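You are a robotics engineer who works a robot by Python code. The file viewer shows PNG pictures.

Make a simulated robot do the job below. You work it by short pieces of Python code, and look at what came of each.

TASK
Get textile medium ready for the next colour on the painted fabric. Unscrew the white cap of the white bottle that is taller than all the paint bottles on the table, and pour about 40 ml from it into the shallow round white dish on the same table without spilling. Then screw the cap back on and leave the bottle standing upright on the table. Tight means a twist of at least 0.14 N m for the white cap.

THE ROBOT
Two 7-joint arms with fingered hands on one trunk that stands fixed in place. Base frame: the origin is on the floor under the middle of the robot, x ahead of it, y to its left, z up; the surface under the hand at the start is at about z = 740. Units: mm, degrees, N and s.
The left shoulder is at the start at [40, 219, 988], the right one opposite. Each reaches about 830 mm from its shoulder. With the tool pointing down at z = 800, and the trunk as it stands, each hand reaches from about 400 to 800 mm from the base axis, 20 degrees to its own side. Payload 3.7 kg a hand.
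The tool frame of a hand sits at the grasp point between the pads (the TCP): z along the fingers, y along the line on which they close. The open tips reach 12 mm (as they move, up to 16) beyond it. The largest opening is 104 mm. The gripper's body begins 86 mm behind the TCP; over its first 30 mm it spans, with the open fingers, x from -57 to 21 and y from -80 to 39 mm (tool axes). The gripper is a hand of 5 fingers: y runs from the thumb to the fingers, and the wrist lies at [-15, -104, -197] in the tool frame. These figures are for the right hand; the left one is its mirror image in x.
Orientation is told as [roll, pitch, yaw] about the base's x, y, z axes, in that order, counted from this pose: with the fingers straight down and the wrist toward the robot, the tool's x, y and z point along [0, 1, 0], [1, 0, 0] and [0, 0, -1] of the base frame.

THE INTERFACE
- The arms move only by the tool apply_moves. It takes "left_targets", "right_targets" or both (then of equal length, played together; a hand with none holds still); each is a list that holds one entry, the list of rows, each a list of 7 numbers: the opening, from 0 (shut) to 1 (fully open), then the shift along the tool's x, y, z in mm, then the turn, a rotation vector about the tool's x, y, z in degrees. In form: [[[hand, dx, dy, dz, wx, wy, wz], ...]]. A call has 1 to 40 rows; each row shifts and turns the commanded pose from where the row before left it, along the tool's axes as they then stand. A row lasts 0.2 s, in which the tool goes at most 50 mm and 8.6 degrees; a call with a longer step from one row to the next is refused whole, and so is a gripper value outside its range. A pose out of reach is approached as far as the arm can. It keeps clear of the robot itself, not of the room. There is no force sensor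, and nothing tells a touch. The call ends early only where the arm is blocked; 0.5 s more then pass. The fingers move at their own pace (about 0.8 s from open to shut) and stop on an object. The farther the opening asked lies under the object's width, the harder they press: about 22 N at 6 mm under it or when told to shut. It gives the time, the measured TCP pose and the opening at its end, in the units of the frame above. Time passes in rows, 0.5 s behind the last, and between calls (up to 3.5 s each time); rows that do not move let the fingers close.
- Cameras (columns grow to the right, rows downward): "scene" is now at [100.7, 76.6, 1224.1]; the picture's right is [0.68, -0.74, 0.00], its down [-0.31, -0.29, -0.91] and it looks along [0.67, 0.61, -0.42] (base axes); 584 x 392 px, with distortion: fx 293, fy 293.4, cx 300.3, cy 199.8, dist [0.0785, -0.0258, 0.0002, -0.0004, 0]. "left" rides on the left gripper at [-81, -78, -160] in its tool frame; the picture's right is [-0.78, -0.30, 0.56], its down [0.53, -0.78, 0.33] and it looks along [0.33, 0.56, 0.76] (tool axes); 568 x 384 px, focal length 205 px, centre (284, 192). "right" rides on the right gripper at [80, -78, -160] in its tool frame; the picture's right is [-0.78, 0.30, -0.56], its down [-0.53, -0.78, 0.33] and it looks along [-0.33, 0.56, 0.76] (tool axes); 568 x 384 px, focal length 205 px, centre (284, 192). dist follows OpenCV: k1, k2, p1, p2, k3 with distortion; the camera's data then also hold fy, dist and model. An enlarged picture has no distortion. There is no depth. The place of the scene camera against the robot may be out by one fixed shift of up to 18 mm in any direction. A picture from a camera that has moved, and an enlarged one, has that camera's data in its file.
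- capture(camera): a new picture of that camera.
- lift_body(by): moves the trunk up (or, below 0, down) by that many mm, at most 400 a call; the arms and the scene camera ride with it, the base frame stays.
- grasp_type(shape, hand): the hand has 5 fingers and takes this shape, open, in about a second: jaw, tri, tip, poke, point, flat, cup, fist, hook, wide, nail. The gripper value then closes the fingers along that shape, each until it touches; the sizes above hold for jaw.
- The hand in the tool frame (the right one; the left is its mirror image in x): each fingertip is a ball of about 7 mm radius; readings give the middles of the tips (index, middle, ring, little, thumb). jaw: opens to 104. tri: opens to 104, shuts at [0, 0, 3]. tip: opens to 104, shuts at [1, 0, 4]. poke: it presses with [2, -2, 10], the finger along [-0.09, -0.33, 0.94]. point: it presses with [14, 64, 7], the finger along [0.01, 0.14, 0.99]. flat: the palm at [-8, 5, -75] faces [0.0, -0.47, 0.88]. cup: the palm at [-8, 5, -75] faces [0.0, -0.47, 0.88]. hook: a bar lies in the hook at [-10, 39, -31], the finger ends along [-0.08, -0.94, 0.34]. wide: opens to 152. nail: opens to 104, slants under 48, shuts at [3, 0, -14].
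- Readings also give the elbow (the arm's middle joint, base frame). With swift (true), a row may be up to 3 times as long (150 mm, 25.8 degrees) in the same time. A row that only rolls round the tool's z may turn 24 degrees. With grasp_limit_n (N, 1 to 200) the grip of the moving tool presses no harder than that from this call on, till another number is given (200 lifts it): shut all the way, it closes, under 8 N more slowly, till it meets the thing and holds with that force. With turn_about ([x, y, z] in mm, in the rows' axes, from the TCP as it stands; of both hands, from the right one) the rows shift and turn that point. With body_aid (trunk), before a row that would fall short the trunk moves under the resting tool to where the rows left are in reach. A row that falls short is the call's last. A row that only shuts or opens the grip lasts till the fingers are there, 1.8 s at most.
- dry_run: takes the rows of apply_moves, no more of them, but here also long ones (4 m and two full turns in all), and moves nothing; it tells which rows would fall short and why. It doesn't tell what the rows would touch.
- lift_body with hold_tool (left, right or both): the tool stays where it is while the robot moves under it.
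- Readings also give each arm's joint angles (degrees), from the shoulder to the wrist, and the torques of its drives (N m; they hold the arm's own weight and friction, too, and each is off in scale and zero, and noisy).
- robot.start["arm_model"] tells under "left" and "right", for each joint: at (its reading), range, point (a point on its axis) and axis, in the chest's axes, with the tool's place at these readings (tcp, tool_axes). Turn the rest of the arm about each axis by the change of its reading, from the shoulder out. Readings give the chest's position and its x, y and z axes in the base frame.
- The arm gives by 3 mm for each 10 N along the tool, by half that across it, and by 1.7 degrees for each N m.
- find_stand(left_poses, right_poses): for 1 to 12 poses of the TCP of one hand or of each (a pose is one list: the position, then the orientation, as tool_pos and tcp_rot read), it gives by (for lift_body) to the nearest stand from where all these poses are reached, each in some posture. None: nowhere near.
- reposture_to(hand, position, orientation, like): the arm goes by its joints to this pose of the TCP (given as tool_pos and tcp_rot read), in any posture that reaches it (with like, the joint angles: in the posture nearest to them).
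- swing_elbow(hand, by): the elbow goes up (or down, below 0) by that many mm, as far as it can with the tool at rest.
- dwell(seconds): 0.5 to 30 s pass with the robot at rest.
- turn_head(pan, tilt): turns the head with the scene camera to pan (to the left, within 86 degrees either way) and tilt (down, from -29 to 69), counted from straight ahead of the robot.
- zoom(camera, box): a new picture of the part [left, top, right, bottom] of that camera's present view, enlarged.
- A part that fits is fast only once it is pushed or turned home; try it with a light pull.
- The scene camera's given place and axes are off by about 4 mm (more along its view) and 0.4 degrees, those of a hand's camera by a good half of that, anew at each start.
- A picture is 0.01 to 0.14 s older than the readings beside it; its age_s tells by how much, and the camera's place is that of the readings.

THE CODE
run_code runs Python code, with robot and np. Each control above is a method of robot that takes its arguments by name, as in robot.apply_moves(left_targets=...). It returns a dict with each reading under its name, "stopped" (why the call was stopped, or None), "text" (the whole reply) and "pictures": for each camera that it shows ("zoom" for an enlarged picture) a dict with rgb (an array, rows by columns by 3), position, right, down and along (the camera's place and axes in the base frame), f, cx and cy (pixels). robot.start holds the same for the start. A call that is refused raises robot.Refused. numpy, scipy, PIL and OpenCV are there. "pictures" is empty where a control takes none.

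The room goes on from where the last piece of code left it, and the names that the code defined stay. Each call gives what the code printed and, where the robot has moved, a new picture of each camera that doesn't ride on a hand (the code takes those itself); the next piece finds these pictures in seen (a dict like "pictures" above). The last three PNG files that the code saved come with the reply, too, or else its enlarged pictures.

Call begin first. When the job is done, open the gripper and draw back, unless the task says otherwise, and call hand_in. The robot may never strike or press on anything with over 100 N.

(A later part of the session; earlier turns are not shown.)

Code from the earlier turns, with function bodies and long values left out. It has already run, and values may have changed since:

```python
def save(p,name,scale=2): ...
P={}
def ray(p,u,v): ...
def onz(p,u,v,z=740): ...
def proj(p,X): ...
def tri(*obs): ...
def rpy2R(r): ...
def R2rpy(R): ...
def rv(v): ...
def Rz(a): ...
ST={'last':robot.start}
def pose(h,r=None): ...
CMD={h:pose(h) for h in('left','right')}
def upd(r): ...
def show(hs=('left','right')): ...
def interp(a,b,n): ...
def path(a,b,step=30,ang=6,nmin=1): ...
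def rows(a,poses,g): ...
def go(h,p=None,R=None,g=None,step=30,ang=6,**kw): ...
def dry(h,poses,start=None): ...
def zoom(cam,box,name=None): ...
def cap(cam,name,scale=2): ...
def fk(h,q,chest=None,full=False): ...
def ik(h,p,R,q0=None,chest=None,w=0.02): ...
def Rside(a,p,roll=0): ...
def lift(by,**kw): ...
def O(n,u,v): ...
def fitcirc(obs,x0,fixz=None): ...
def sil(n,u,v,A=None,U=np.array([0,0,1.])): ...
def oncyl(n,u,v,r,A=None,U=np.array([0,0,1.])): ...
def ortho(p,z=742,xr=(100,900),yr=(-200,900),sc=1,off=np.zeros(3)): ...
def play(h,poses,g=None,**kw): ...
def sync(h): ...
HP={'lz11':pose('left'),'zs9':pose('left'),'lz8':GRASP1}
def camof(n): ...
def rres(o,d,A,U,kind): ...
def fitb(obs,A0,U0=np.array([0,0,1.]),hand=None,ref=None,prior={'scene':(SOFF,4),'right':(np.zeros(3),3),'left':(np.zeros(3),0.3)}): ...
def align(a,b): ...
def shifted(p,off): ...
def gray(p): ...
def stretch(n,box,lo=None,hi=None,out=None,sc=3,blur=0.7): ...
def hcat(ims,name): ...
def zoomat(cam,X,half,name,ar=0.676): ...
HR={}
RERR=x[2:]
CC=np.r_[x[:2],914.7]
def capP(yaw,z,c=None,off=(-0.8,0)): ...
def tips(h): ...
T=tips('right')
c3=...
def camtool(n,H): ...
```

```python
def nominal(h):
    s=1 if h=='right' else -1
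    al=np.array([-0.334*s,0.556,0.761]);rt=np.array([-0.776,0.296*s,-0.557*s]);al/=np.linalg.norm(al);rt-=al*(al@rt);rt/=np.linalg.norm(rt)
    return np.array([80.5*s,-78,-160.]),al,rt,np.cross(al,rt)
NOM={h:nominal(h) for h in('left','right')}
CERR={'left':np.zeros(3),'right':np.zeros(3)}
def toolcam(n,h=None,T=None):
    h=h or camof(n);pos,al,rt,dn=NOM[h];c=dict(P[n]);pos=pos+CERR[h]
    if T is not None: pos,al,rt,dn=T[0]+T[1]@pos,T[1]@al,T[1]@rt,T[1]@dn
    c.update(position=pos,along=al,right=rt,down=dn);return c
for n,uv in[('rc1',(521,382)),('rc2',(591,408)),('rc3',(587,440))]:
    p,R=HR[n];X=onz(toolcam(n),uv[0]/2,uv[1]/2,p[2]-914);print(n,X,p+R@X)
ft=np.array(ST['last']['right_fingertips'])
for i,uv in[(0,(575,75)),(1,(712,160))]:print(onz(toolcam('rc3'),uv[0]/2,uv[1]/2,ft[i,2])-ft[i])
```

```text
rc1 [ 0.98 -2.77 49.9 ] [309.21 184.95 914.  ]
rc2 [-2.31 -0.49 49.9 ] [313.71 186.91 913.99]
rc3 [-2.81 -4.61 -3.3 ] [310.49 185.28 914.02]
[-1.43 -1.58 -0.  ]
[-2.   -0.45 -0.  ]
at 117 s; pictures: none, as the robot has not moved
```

```python
CERR['right']=np.array([1.6,1.8,0]);CC=np.array([311,186.8,914.7])
R=CMD['right'][1];CMD['right']=(np.r_[CC[:2],911]-R@np.array([-1.8,-2.3,0]),R)
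def capP(yaw,z,c=None,off=(0,0)):
    R=rpy2R([0,0,yaw]);c=CC if c is None else c
    return (np.r_[c[:2],z]-R@np.array([off[0],off[1],0]),R)
go('right',*capP(15,911),g=0.38)
BOX=[290,150,420,238]
zoom('left',BOX,'lz22')
play('right',[CMD['right']]*5,g=[0.32,0.28,0.24,0.2,0.15]);show();print(ST['last']['right_fingertips'])
zoom('left',BOX,'lz23');zoomat('right',CC,55,'rc4')
```

```text
t 119.6 stopped None chest [2.2, 1.6, 1217.3]
left [311.5 182.1 841.1] [-90.4, -0.2, 24.9] w 40.3 err [ 0.71 -0.86  1.1 ] [-0.28 -0.35 -0.1 ] 
   q [35.7, 59.1, -119.6, 102.3, 84.8, 74.9, 54.4] elbow [138.9, 483.0, 1069.0] 
   tau [5.02, 5.79, 2.29, 3.6, -1.04, 0.8, -0.19]
right [312.  186.2 911.3] [-0.4, -0.1, 15.5] w 22.5 err [ 1.  -0.6  0.3] [-0.36 -0.2   0.5 ] 
   q [65.7, -12.6, -95.1, 101.9, 29.6, -99.9, 93.9] elbow [315.5, -128.1, 1089.5] 
   tau [10.3, -4.54, 7.18, 1.72, -0.96, -0.21, -0.11]
[[8.1, 17.9, 3.4], [-8.7, 18.4, 2.9], [-24.7, -7.2, -64.6], [-36.5, -7.5, -69.0], [0.4, -18.8, 1.4]]
at 120 s; pictures: scene, lz22.png, lz23.png, rc4.png
```

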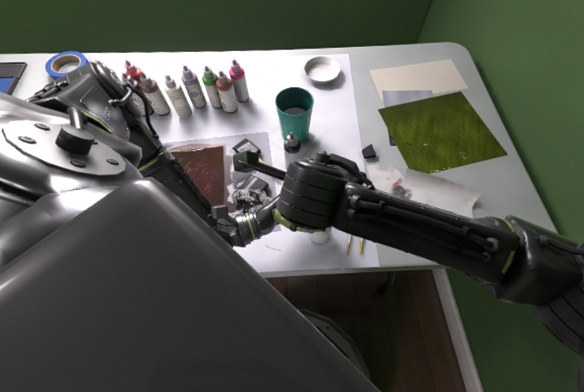

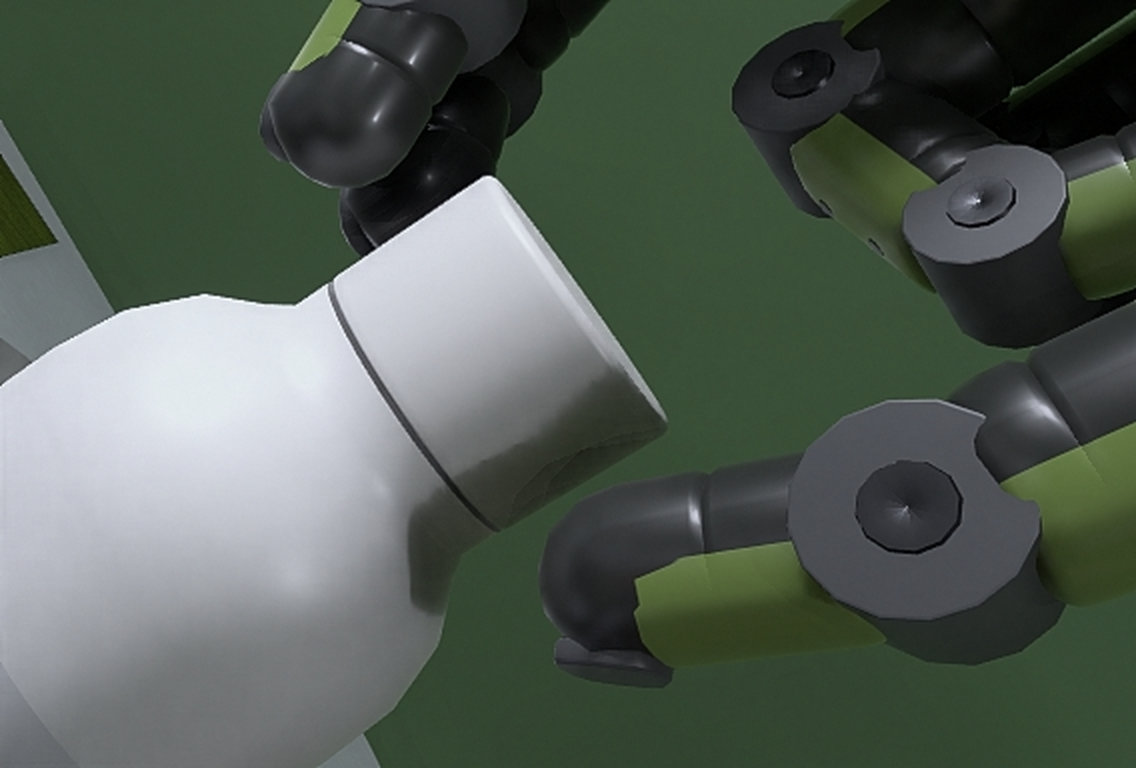

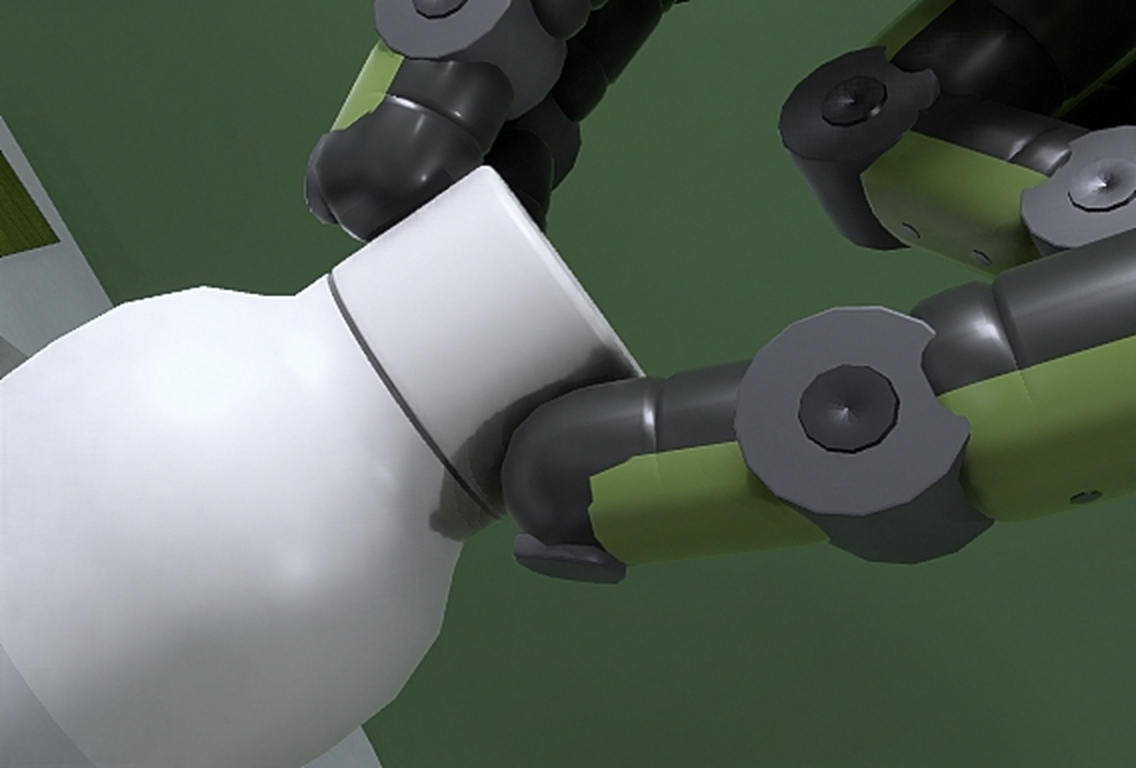

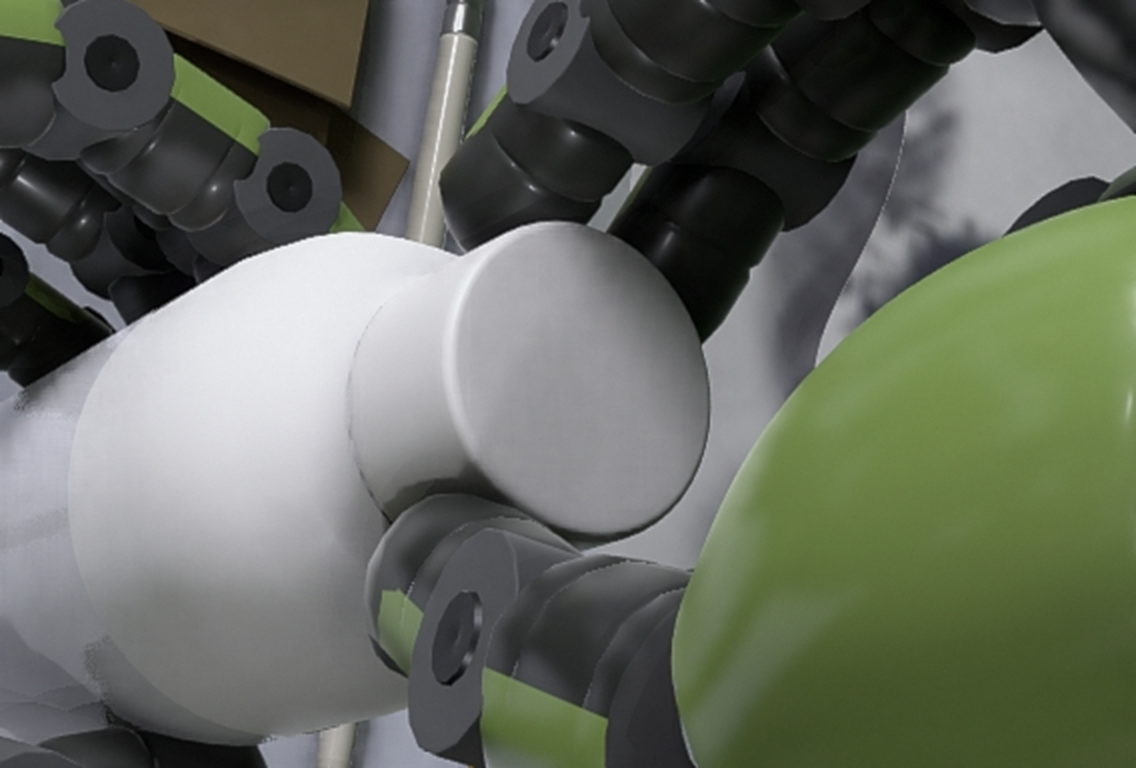

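```python
def turn(y0,y1,z0,z1,step=4,**kw):
    n=max(1,int(np.ceil(abs(y1-y0)/step)))
    return play('right',[capP(y0+(y1-y0)*i/n,z0+(z1-z0)*i/n) for i in range(1,n+1)],**kw)
def log(tag):
    r=ST['last'];print(tag,r['right_tool_pos'],r['right_tcp_rot'],r['right_grip_width'],'tauR',r['right_joint torques'][3:],'tauL',r['left_joint torques'][3:],r['left_grip_width'],r['left_tcp_rot'])
BOXL=[225,195,325,290]
zoom('left',[215,200,340,300],'lw0')
y=15
for y1 in(20,25,30,40,55,75):
    turn(y,y1,911+(y-15)/360*3,911+(y1-15)/360*3,step=2.5 if y1<=40 else 4);y=y1;log(y)
zoom('left',BOX,'lz24');zoom('left',[215,200,340,300],'lw1')
print(ST['last']['right_fingertips'])
```

```text
20 [311.9, 186.3, 910.3] [-0.4, -0.3, 19.9] 23.8 tauR [1.76, -1.24, 0.12, -0.15] tauL [3.42, -1.28, 0.73, -0.15] 40.3 [-90.3, -0.1, 25.1]
25 [311.4, 186.4, 910.1] [-0.5, -0.1, 24.9] 23.1 tauR [1.82, -1.17, 0.23, -0.16] tauL [3.26, -1.17, 0.57, -0.2] 40.3 [-90.3, -0.1, 25.2]
30 [310.7, 186.7, 910.4] [-0.6, -0.3, 29.9] 23.4 tauR [2.03, -1.1, 0.31, -0.2] tauL [3.78, -1.19, 0.58, -0.24] 40.3 [-90.3, -0.1, 25.3]
40 [310.6, 186.4, 910.4] [-0.3, 0.2, 39.7] 23.6 tauR [1.78, -0.91, 0.35, -0.28] tauL [3.22, -1.32, 0.55, -0.1] 40.8 [-90.3, 0.0, 25.3]
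55 [310.7, 186.3, 910.9] [-0.5, 0.0, 55.2] 23.0 tauR [1.7, -0.82, 0.4, -0.17] tauL [3.15, -1.2, 0.81, -0.14] 40.8 [-90.3, 0.0, 24.9]
75 [310.9, 186.2, 910.9] [-0.2, 0.3, 75.3] 25.3 tauR [1.92, -0.35, 0.87, -0.16] tauL [3.09, -0.84, 0.62, -0.29] 39.4 [-90.3, -0.2, 25.0]
[[8.2, 17.8, 3.3], [-8.8, 17.7, 3.1], [-24.8, -4.0, -65.6], [-37.2, -4.8, -69.9], [0.5, -17.2, 2.0]]
at 126 s; pictures: scene, lw0.png, lz24.png, lw1.png
```

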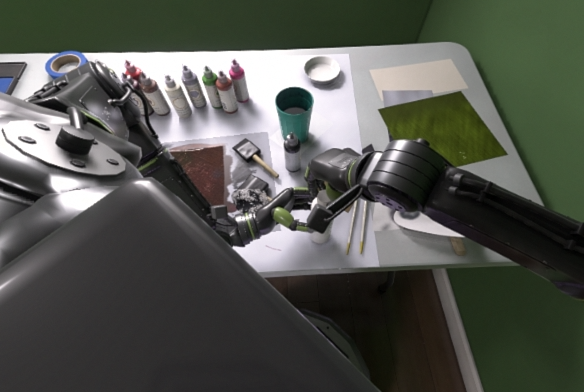

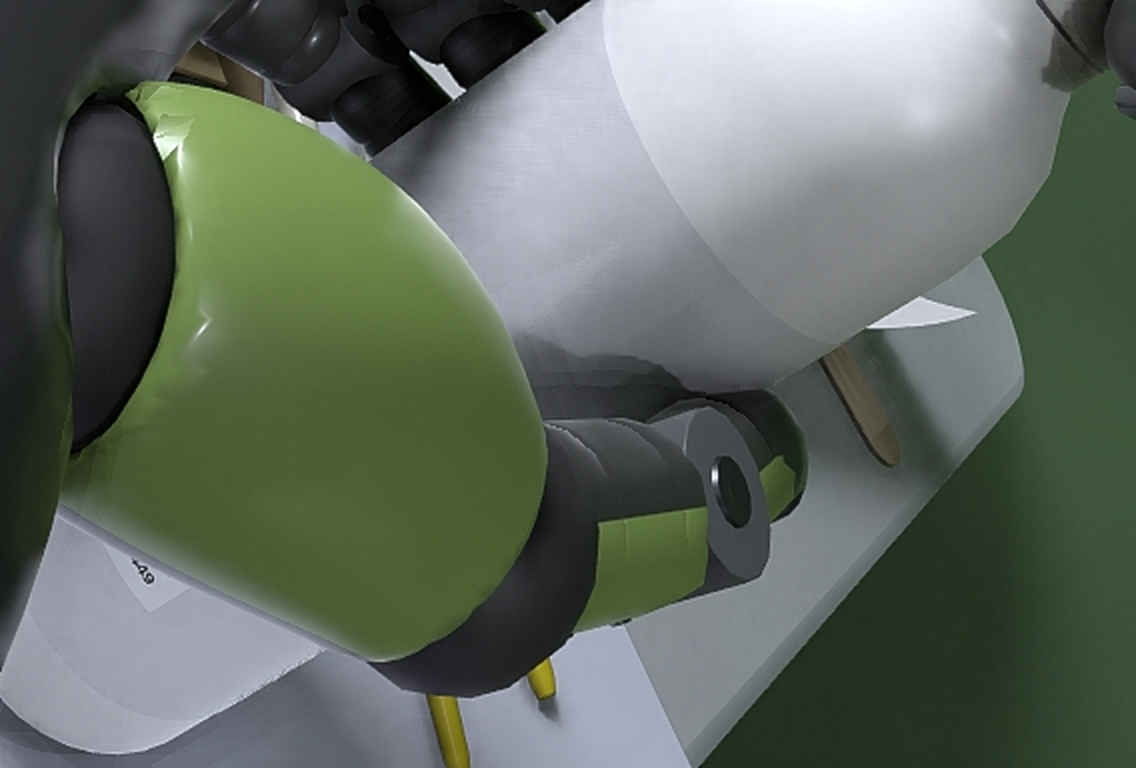

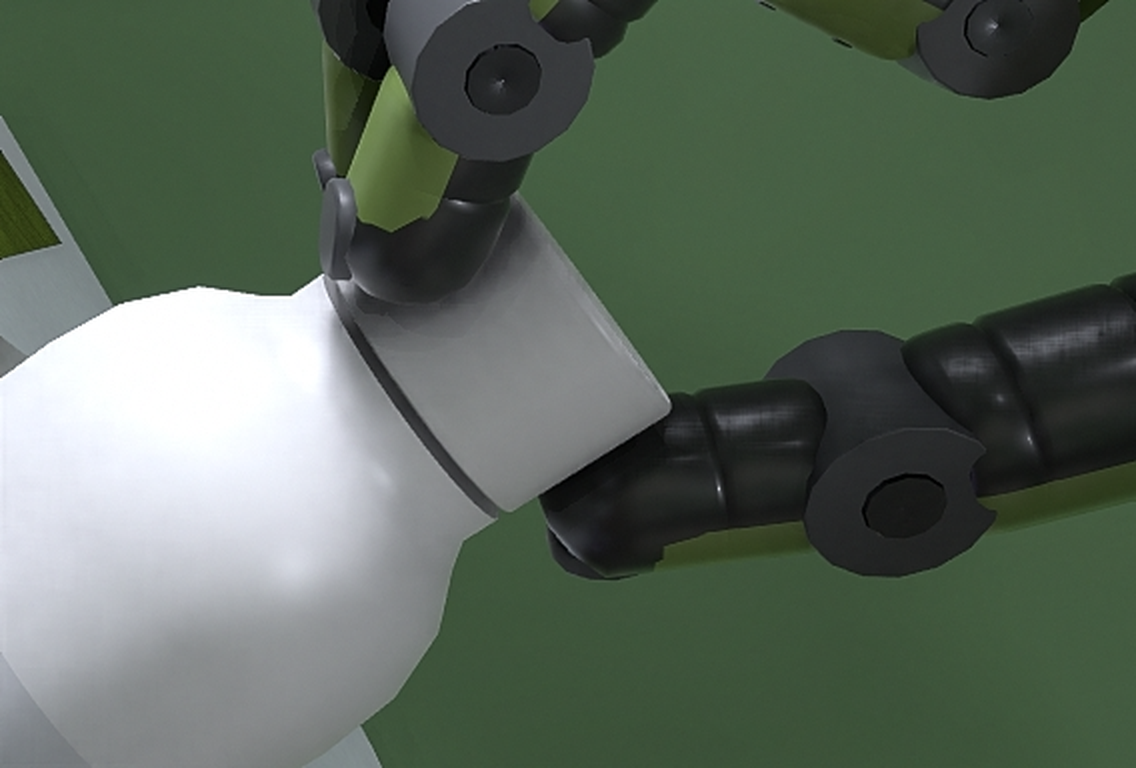

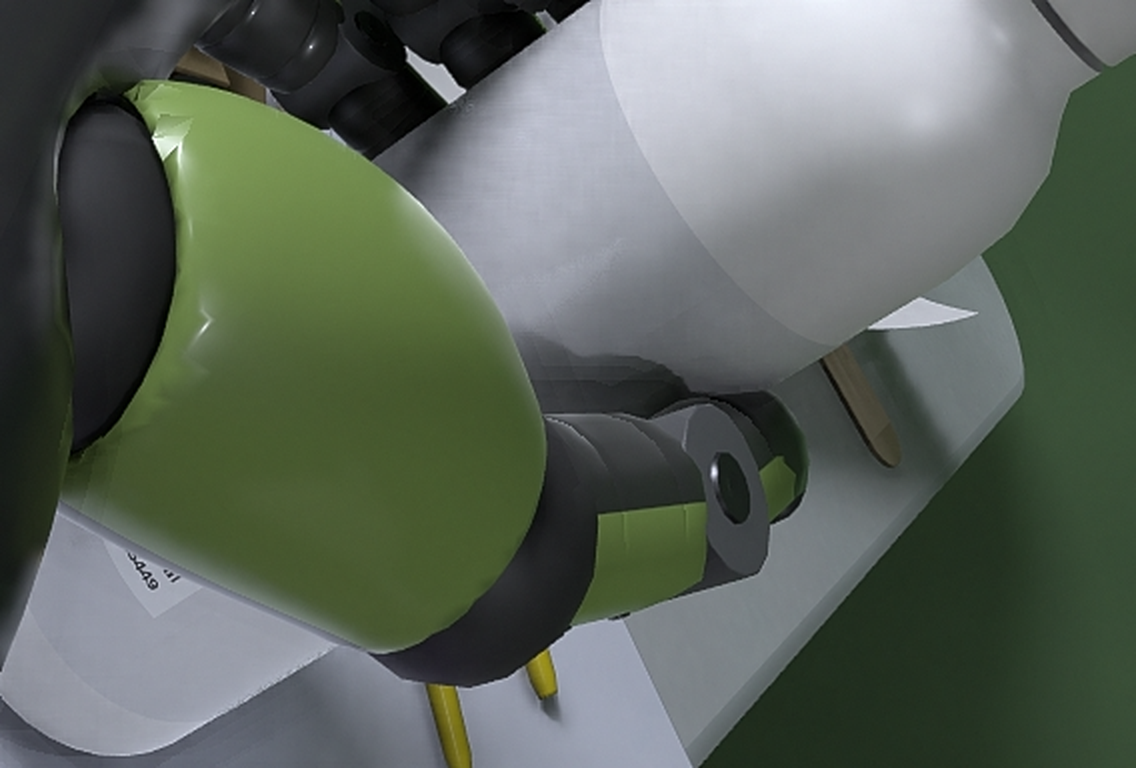

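```python
zc=911+60/360*3
for y1 in(105,135,165):
    turn(y,y1,zc,zc+(y1-y)/360*3.5,step=4);zc+=(y1-y)/360*3.5;y=y1;log(y)
    zoom('left',BOX,'lz25_%d'%y)
print(zc,ST['last']['right_fingertips'])
```

```text
105 [310.8, 186.4, 911.0] [0.1, 0.1, 105.1] 23.7 tauR [2.02, 0.02, 1.03, -0.1] tauL [2.97, -0.86, 0.4, -0.22] 39.3 [-90.3, -0.2, 25.0]
135 [310.6, 186.5, 911.0] [-0.1, -0.1, 135.1] 22.9 tauR [1.87, 0.48, 0.54, -0.21] tauL [3.41, -0.71, 0.39, -0.24] 39.3 [-90.3, -0.2, 25.0]
165 [311.1, 186.9, 911.5] [0.1, -0.2, 165.4] 21.9 tauR [1.57, 0.57, 0.2, -0.22] tauL [2.61, -0.59, 0.53, -0.11] 39.3 [-90.3, -0.3, 25.0]
912.3749999999999 [[8.3, 17.9, 3.6], [-8.8, 17.7, 3.1], [-24.8, -4.0, -65.6], [-37.2, -4.8, -69.9], [0.5, -17.2, 2.0]]
at 132 s; pictures: scene, lz25_105.png, lz25_135.png, lz25_165.png
```

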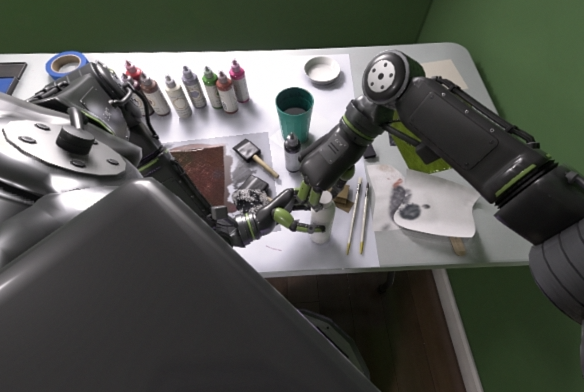

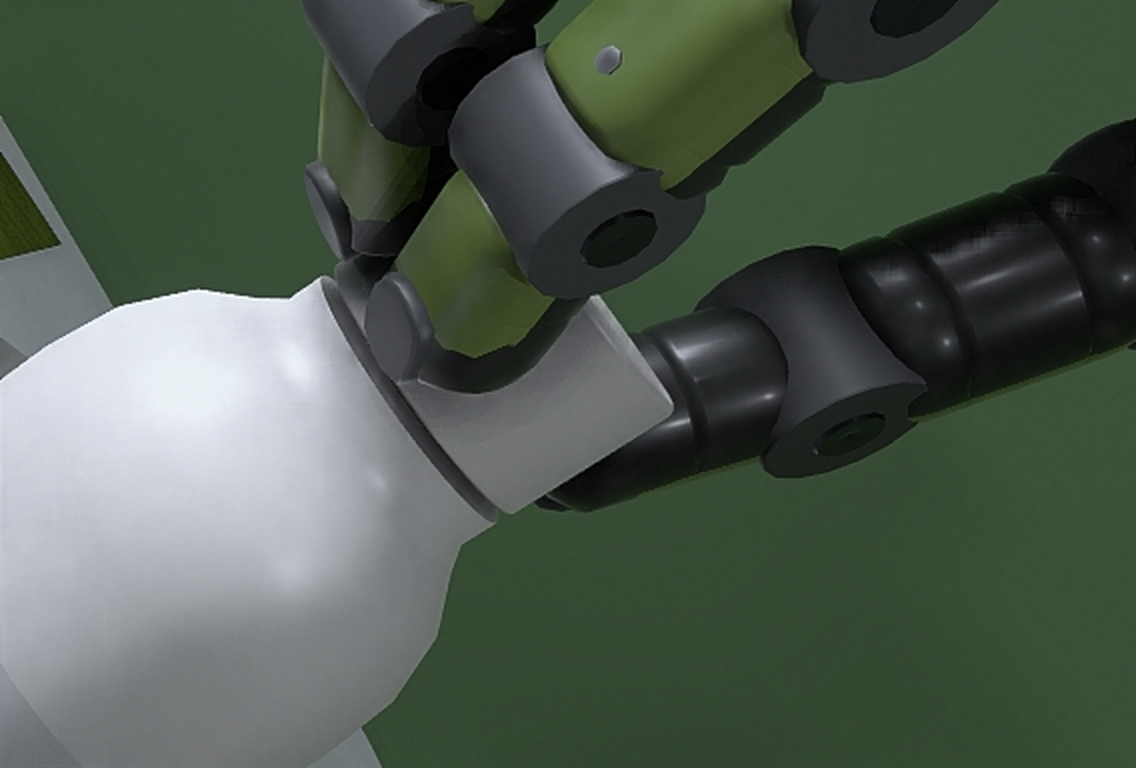

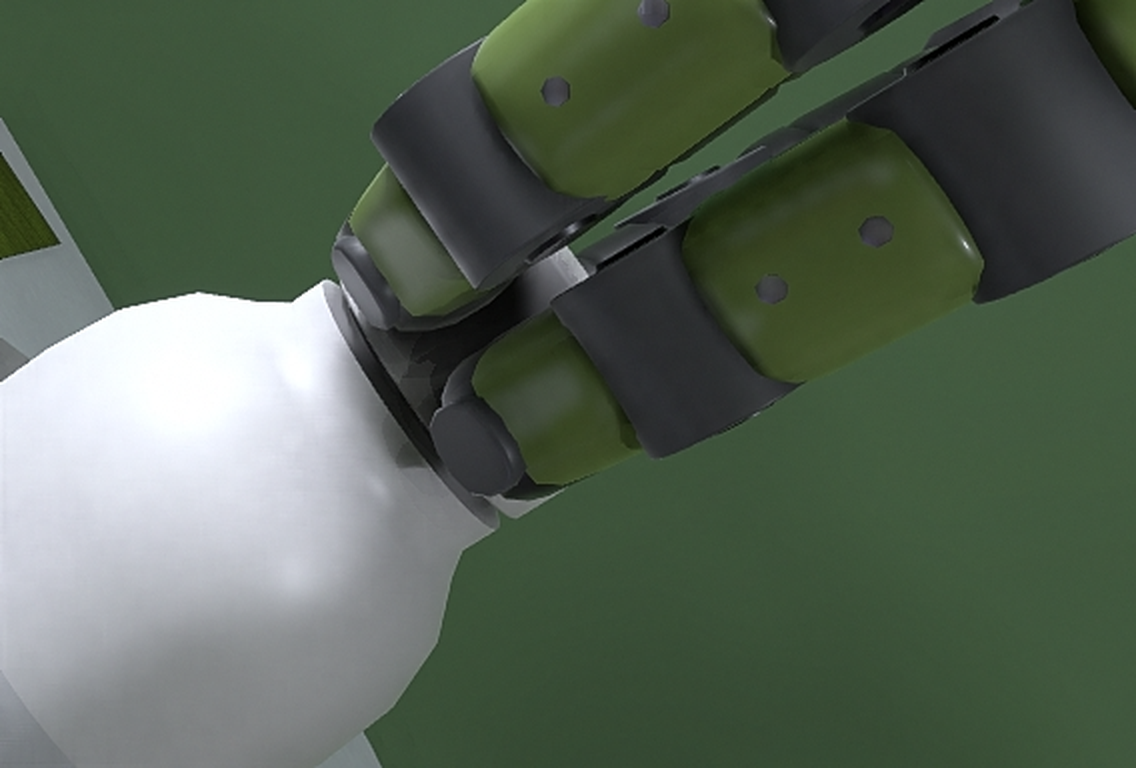

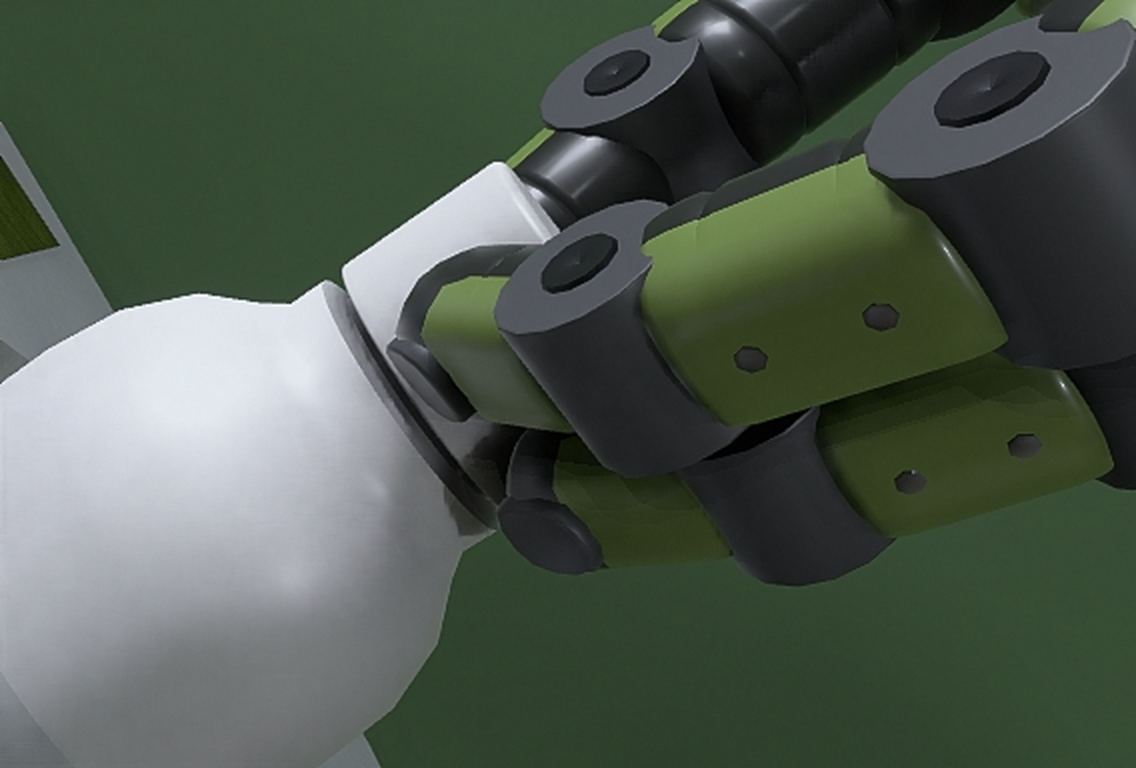

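```python
def regrip(y0,y1,z0,z1,gopen=0.45):
    play('right',[CMD['right']]*4,g=[0.22,0.3,0.38,gopen])
    n=int(np.ceil(abs(y1-y0)/8))
    play('right',[capP(y0+(y1-y0)*i/n,z0+(z1-z0)*i/n) for i in range(1,n+1)])
def close_cap(g=0.15): play('right',[CMD['right']]*6,g=[0.37,0.32,0.28,0.24,0.2,g])
regrip(165,15,zc,913.2);zc=913.2;y=15;log('back');zoom('left',BOX,'lz26')
close_cap();log('closed')
for y1 in(55,95):
    turn(y,y1,zc,zc+(y1-y)/360*6,step=4);zc+=(y1-y)/360*6;y=y1;log(y)
    zoom('left',BOX,'lz27_%d'%y)
```

```text
back [312.7, 186.7, 910.6] [-0.1, 0.0, 15.2] 47.5 tauR [2.73, -0.74, -0.01, -0.09] tauL [2.81, -0.72, 0.97, -0.1] 39.9 [-90.3, -0.1, 24.8]
closed [312.5, 186.3, 910.7] [-0.1, 0.1, 15.5] 22.9 tauR [2.46, -0.93, 0.1, -0.09] tauL [3.16, -1.15, 0.81, -0.15] 39.8 [-90.3, -0.1, 24.8]
55 [312.5, 186.5, 911.6] [-0.4, 0.2, 55.1] 23.8 tauR [2.3, -0.48, 0.81, -0.12] tauL [3.45, -0.82, 0.57, -0.21] 39.6 [-90.4, -0.1, 25.0]
95 [311.1, 187.3, 912.0] [-0.3, 0.4, 95.4] 23.5 tauR [1.64, 0.11, 0.78, -0.15] tauL [2.89, -0.65, 0.71, -0.08] 39.4 [-90.4, -0.2, 25.0]
at 145 s; pictures: scene, lz26.png, lz27_55.png, lz27_95.png
```

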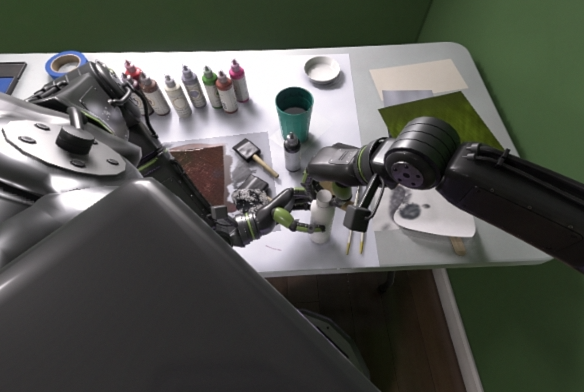

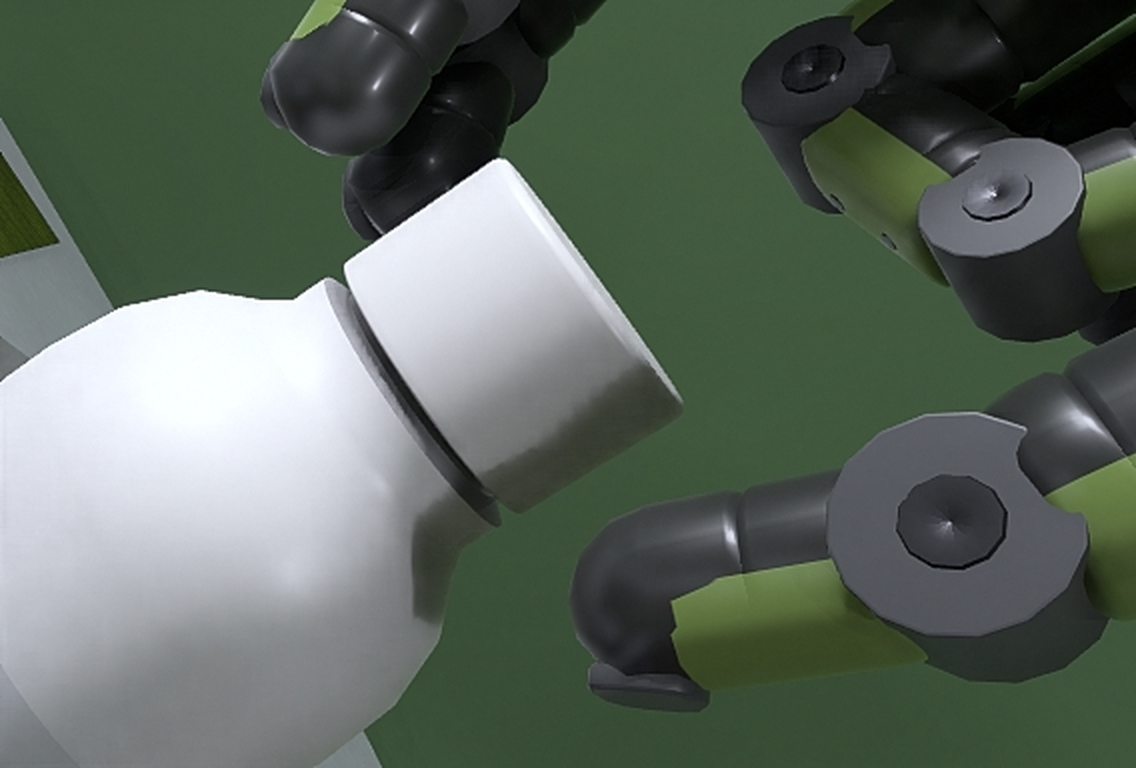

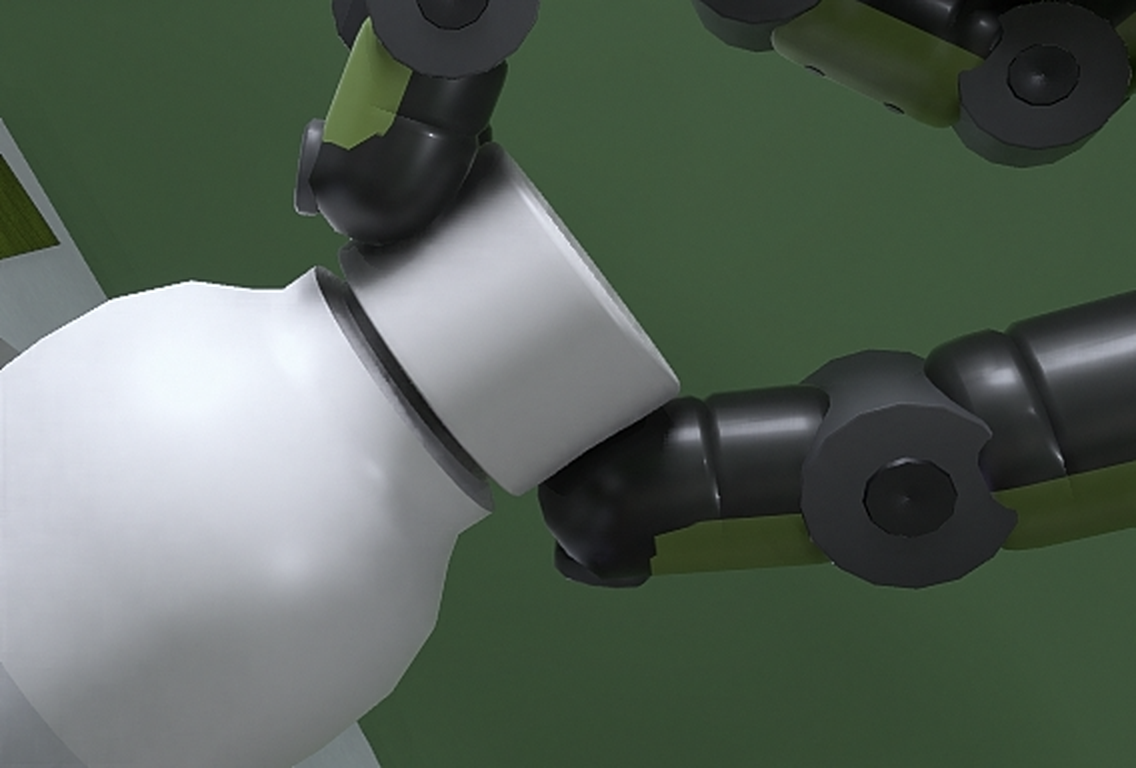

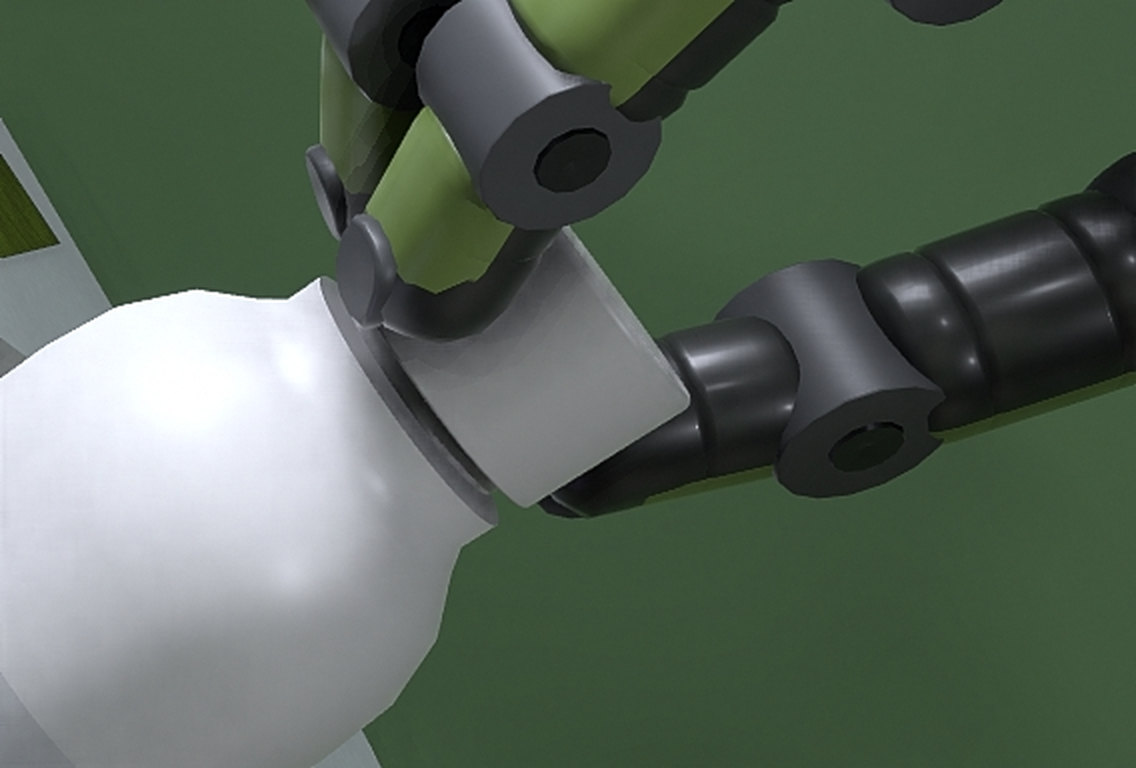

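```python
turn(y,165,zc,zc+70/360*6,step=4);zc+=70/360*6;y=165;log(y);zoom('left',BOX,'lz28')
go('right',*capP(y,zc+2.5));zc+=2.5;log('pull');zoom('left',BOX,'lz29')
```

```text
165 [311.4, 188.4, 915.1] [0.2, 0.1, 165.2] 22.8 tauR [2.19, 0.73, -0.21, 0.0] tauL [3.38, -0.35, 1.1, 0.01] 40.2 [-90.3, -0.4, 24.9]
pull [312.1, 186.0, 916.6] [0.2, 0.1, 165.1] 22.8 tauR [2.1, 0.85, -0.37, -0.04] tauL [3.15, -0.47, 1.24, 0.05] 39.0 [-90.3, -0.4, 24.9]
at 149 s; pictures: scene, lz28.png, lz29.png
```

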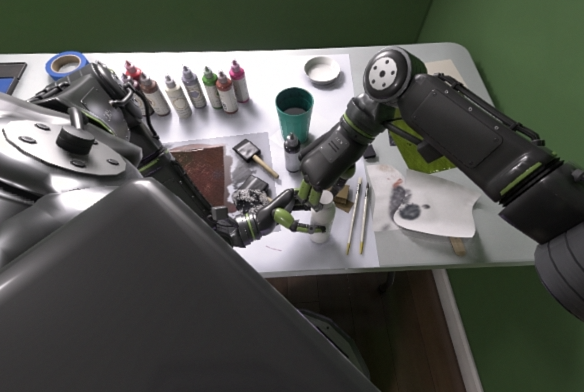

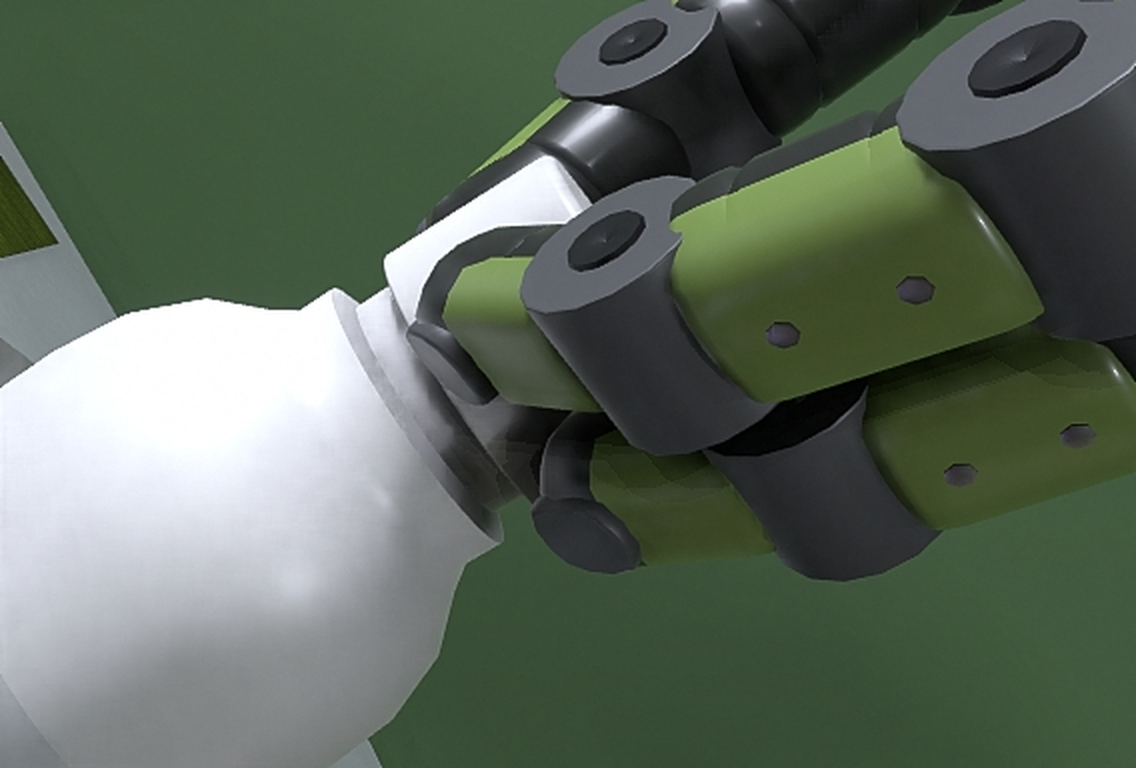

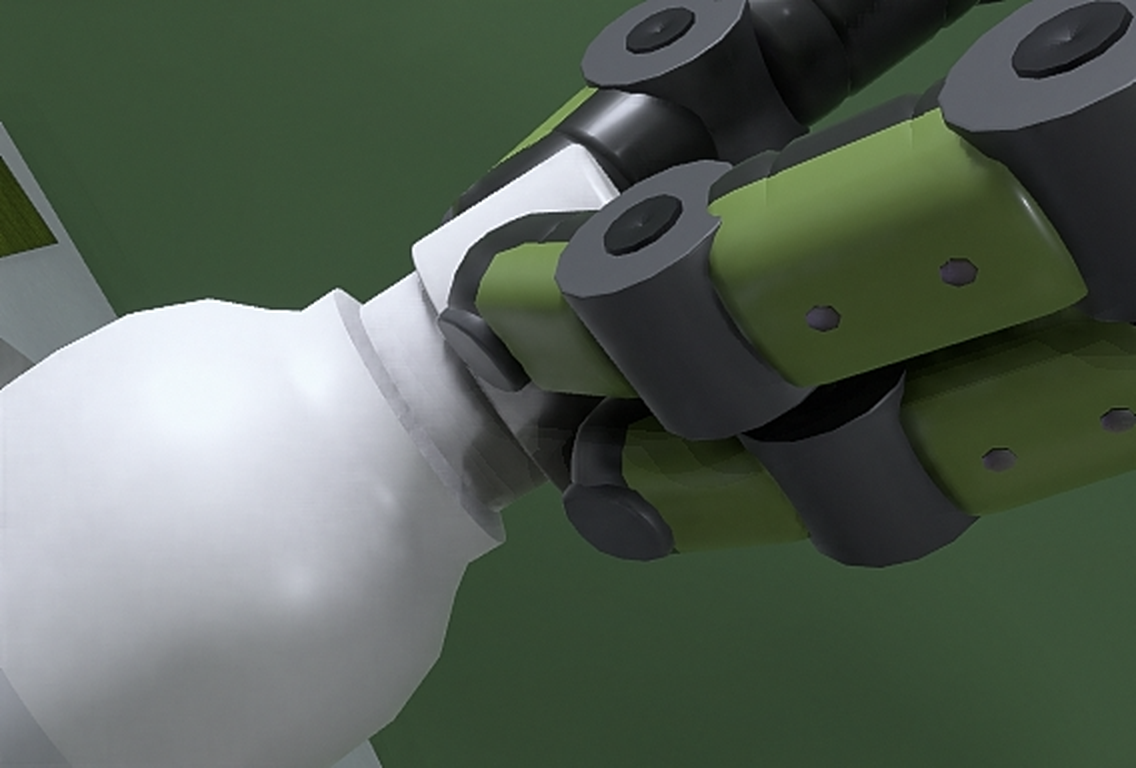

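```python
go('right',*capP(y,zc+14),step=3);log('up');zoom('left',BOX,'lz30')
go('right',*capP(y,zc+45),step=8);log('up')
go('right',*capP(55,zc+45),ang=6);log('turned');zoom('left',[280,110,460,232],'lz31');HP['lz31']=pose('left');HR['lz31']=pose('right')
zoomat('right',CC+[0,0,15],65,'rc5')
```

```text
up [312.7, 186.3, 930.9] [0.3, 0.1, 165.1] 22.8 tauR [1.29, 0.67, -0.03, -0.13] tauL [3.3, -0.81, 0.94, -0.08] 40.4 [-90.2, -0.3, 24.9]
up [312.2, 186.9, 962.6] [0.2, 0.1, 165.1] 22.8 tauR [1.24, 0.77, -0.06, -0.16] tauL [3.24, -0.74, 0.86, -0.07] 39.4 [-90.2, -0.3, 24.9]
turned [311.0, 186.9, 962.1] [-0.6, 0.2, 55.3] 22.8 tauR [0.75, -0.52, 0.28, -0.15] tauL [3.01, -0.71, 0.97, -0.07] 39.1 [-90.2, -0.3, 24.9]
at 156 s; pictures: scene, lz30.png, lz31.png, rc5.png
```

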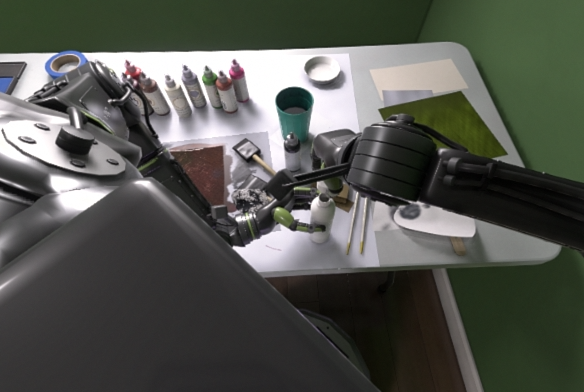

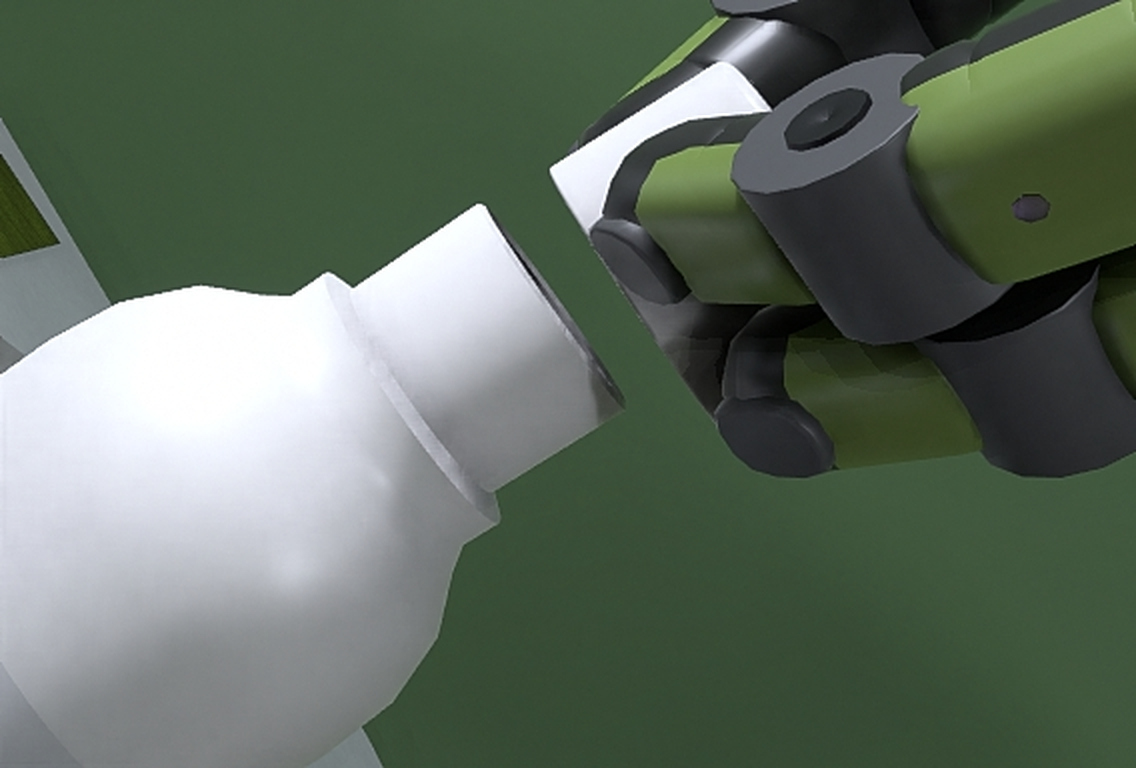

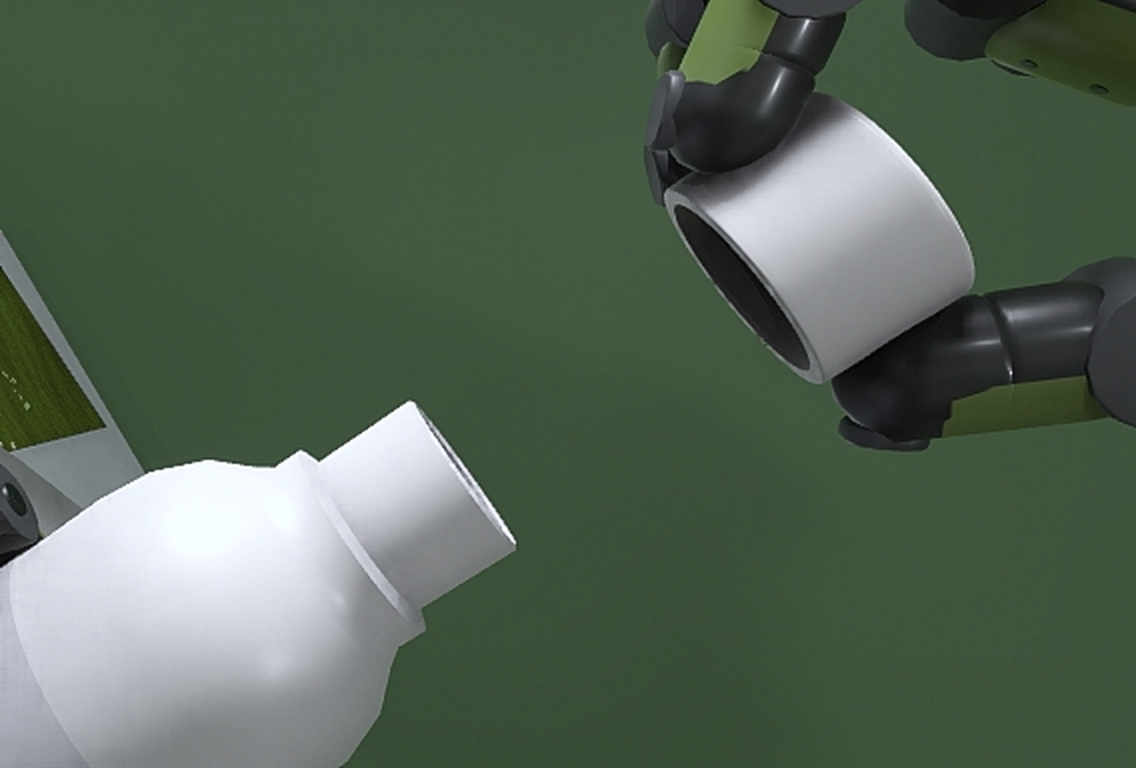

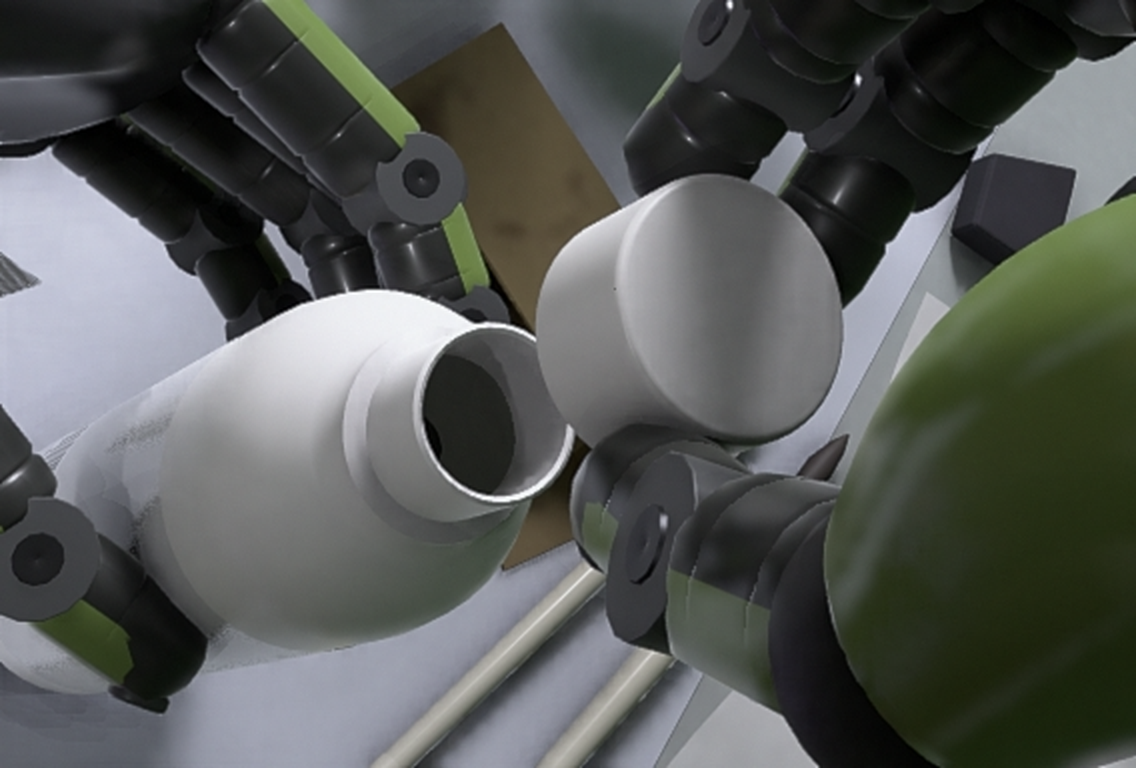

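```python
AF=np.r_[310,186.5,0]
for uv in[(482,204),(626,407),(355,287),(495,490),(330,272),(500,521)]:print(uv,sil('lz30',*uv,A=AF))
R=CMD['right'][1];dv=R@np.array([-80,78,0.]);dv/=np.linalg.norm(dv)
base=CMD['right'][0].copy()
M0=np.r_[CC[:2],911]
go('right',base+dv*30+[0,0,-10],step=15);zoomat('right',M0,45,'rc6')
go('right',base+dv*60+[0,0,-10],step=15);zoomat('right',M0,45,'rc7')
for n in('rc5','rc6','rc7'):
    P[n]['rgb0']=P[n]['rgb']
hcat([stretch('rc5',[400,300,600,520],10,110,sc=4),stretch('rc6',[420,230,720,540],10,110,sc=3),stretch('rc7',[420,230,720,540],10,110,sc=3)],'a.png')
```

```text
(482, 204) (np.float64(-13.1), np.float64(913.1))
(626, 407) (np.float64(9.7), np.float64(913.5))
(355, 287) (np.float64(-13.1), np.float64(899.1))
(495, 490) (np.float64(10.1), np.float64(899.5))
(330, 272) (np.float64(-15.6), np.float64(897.9))
(500, 521) (np.float64(12.8), np.float64(898.3))
at 158 s; pictures: scene, rc6.png, rc7.png, a.png
```

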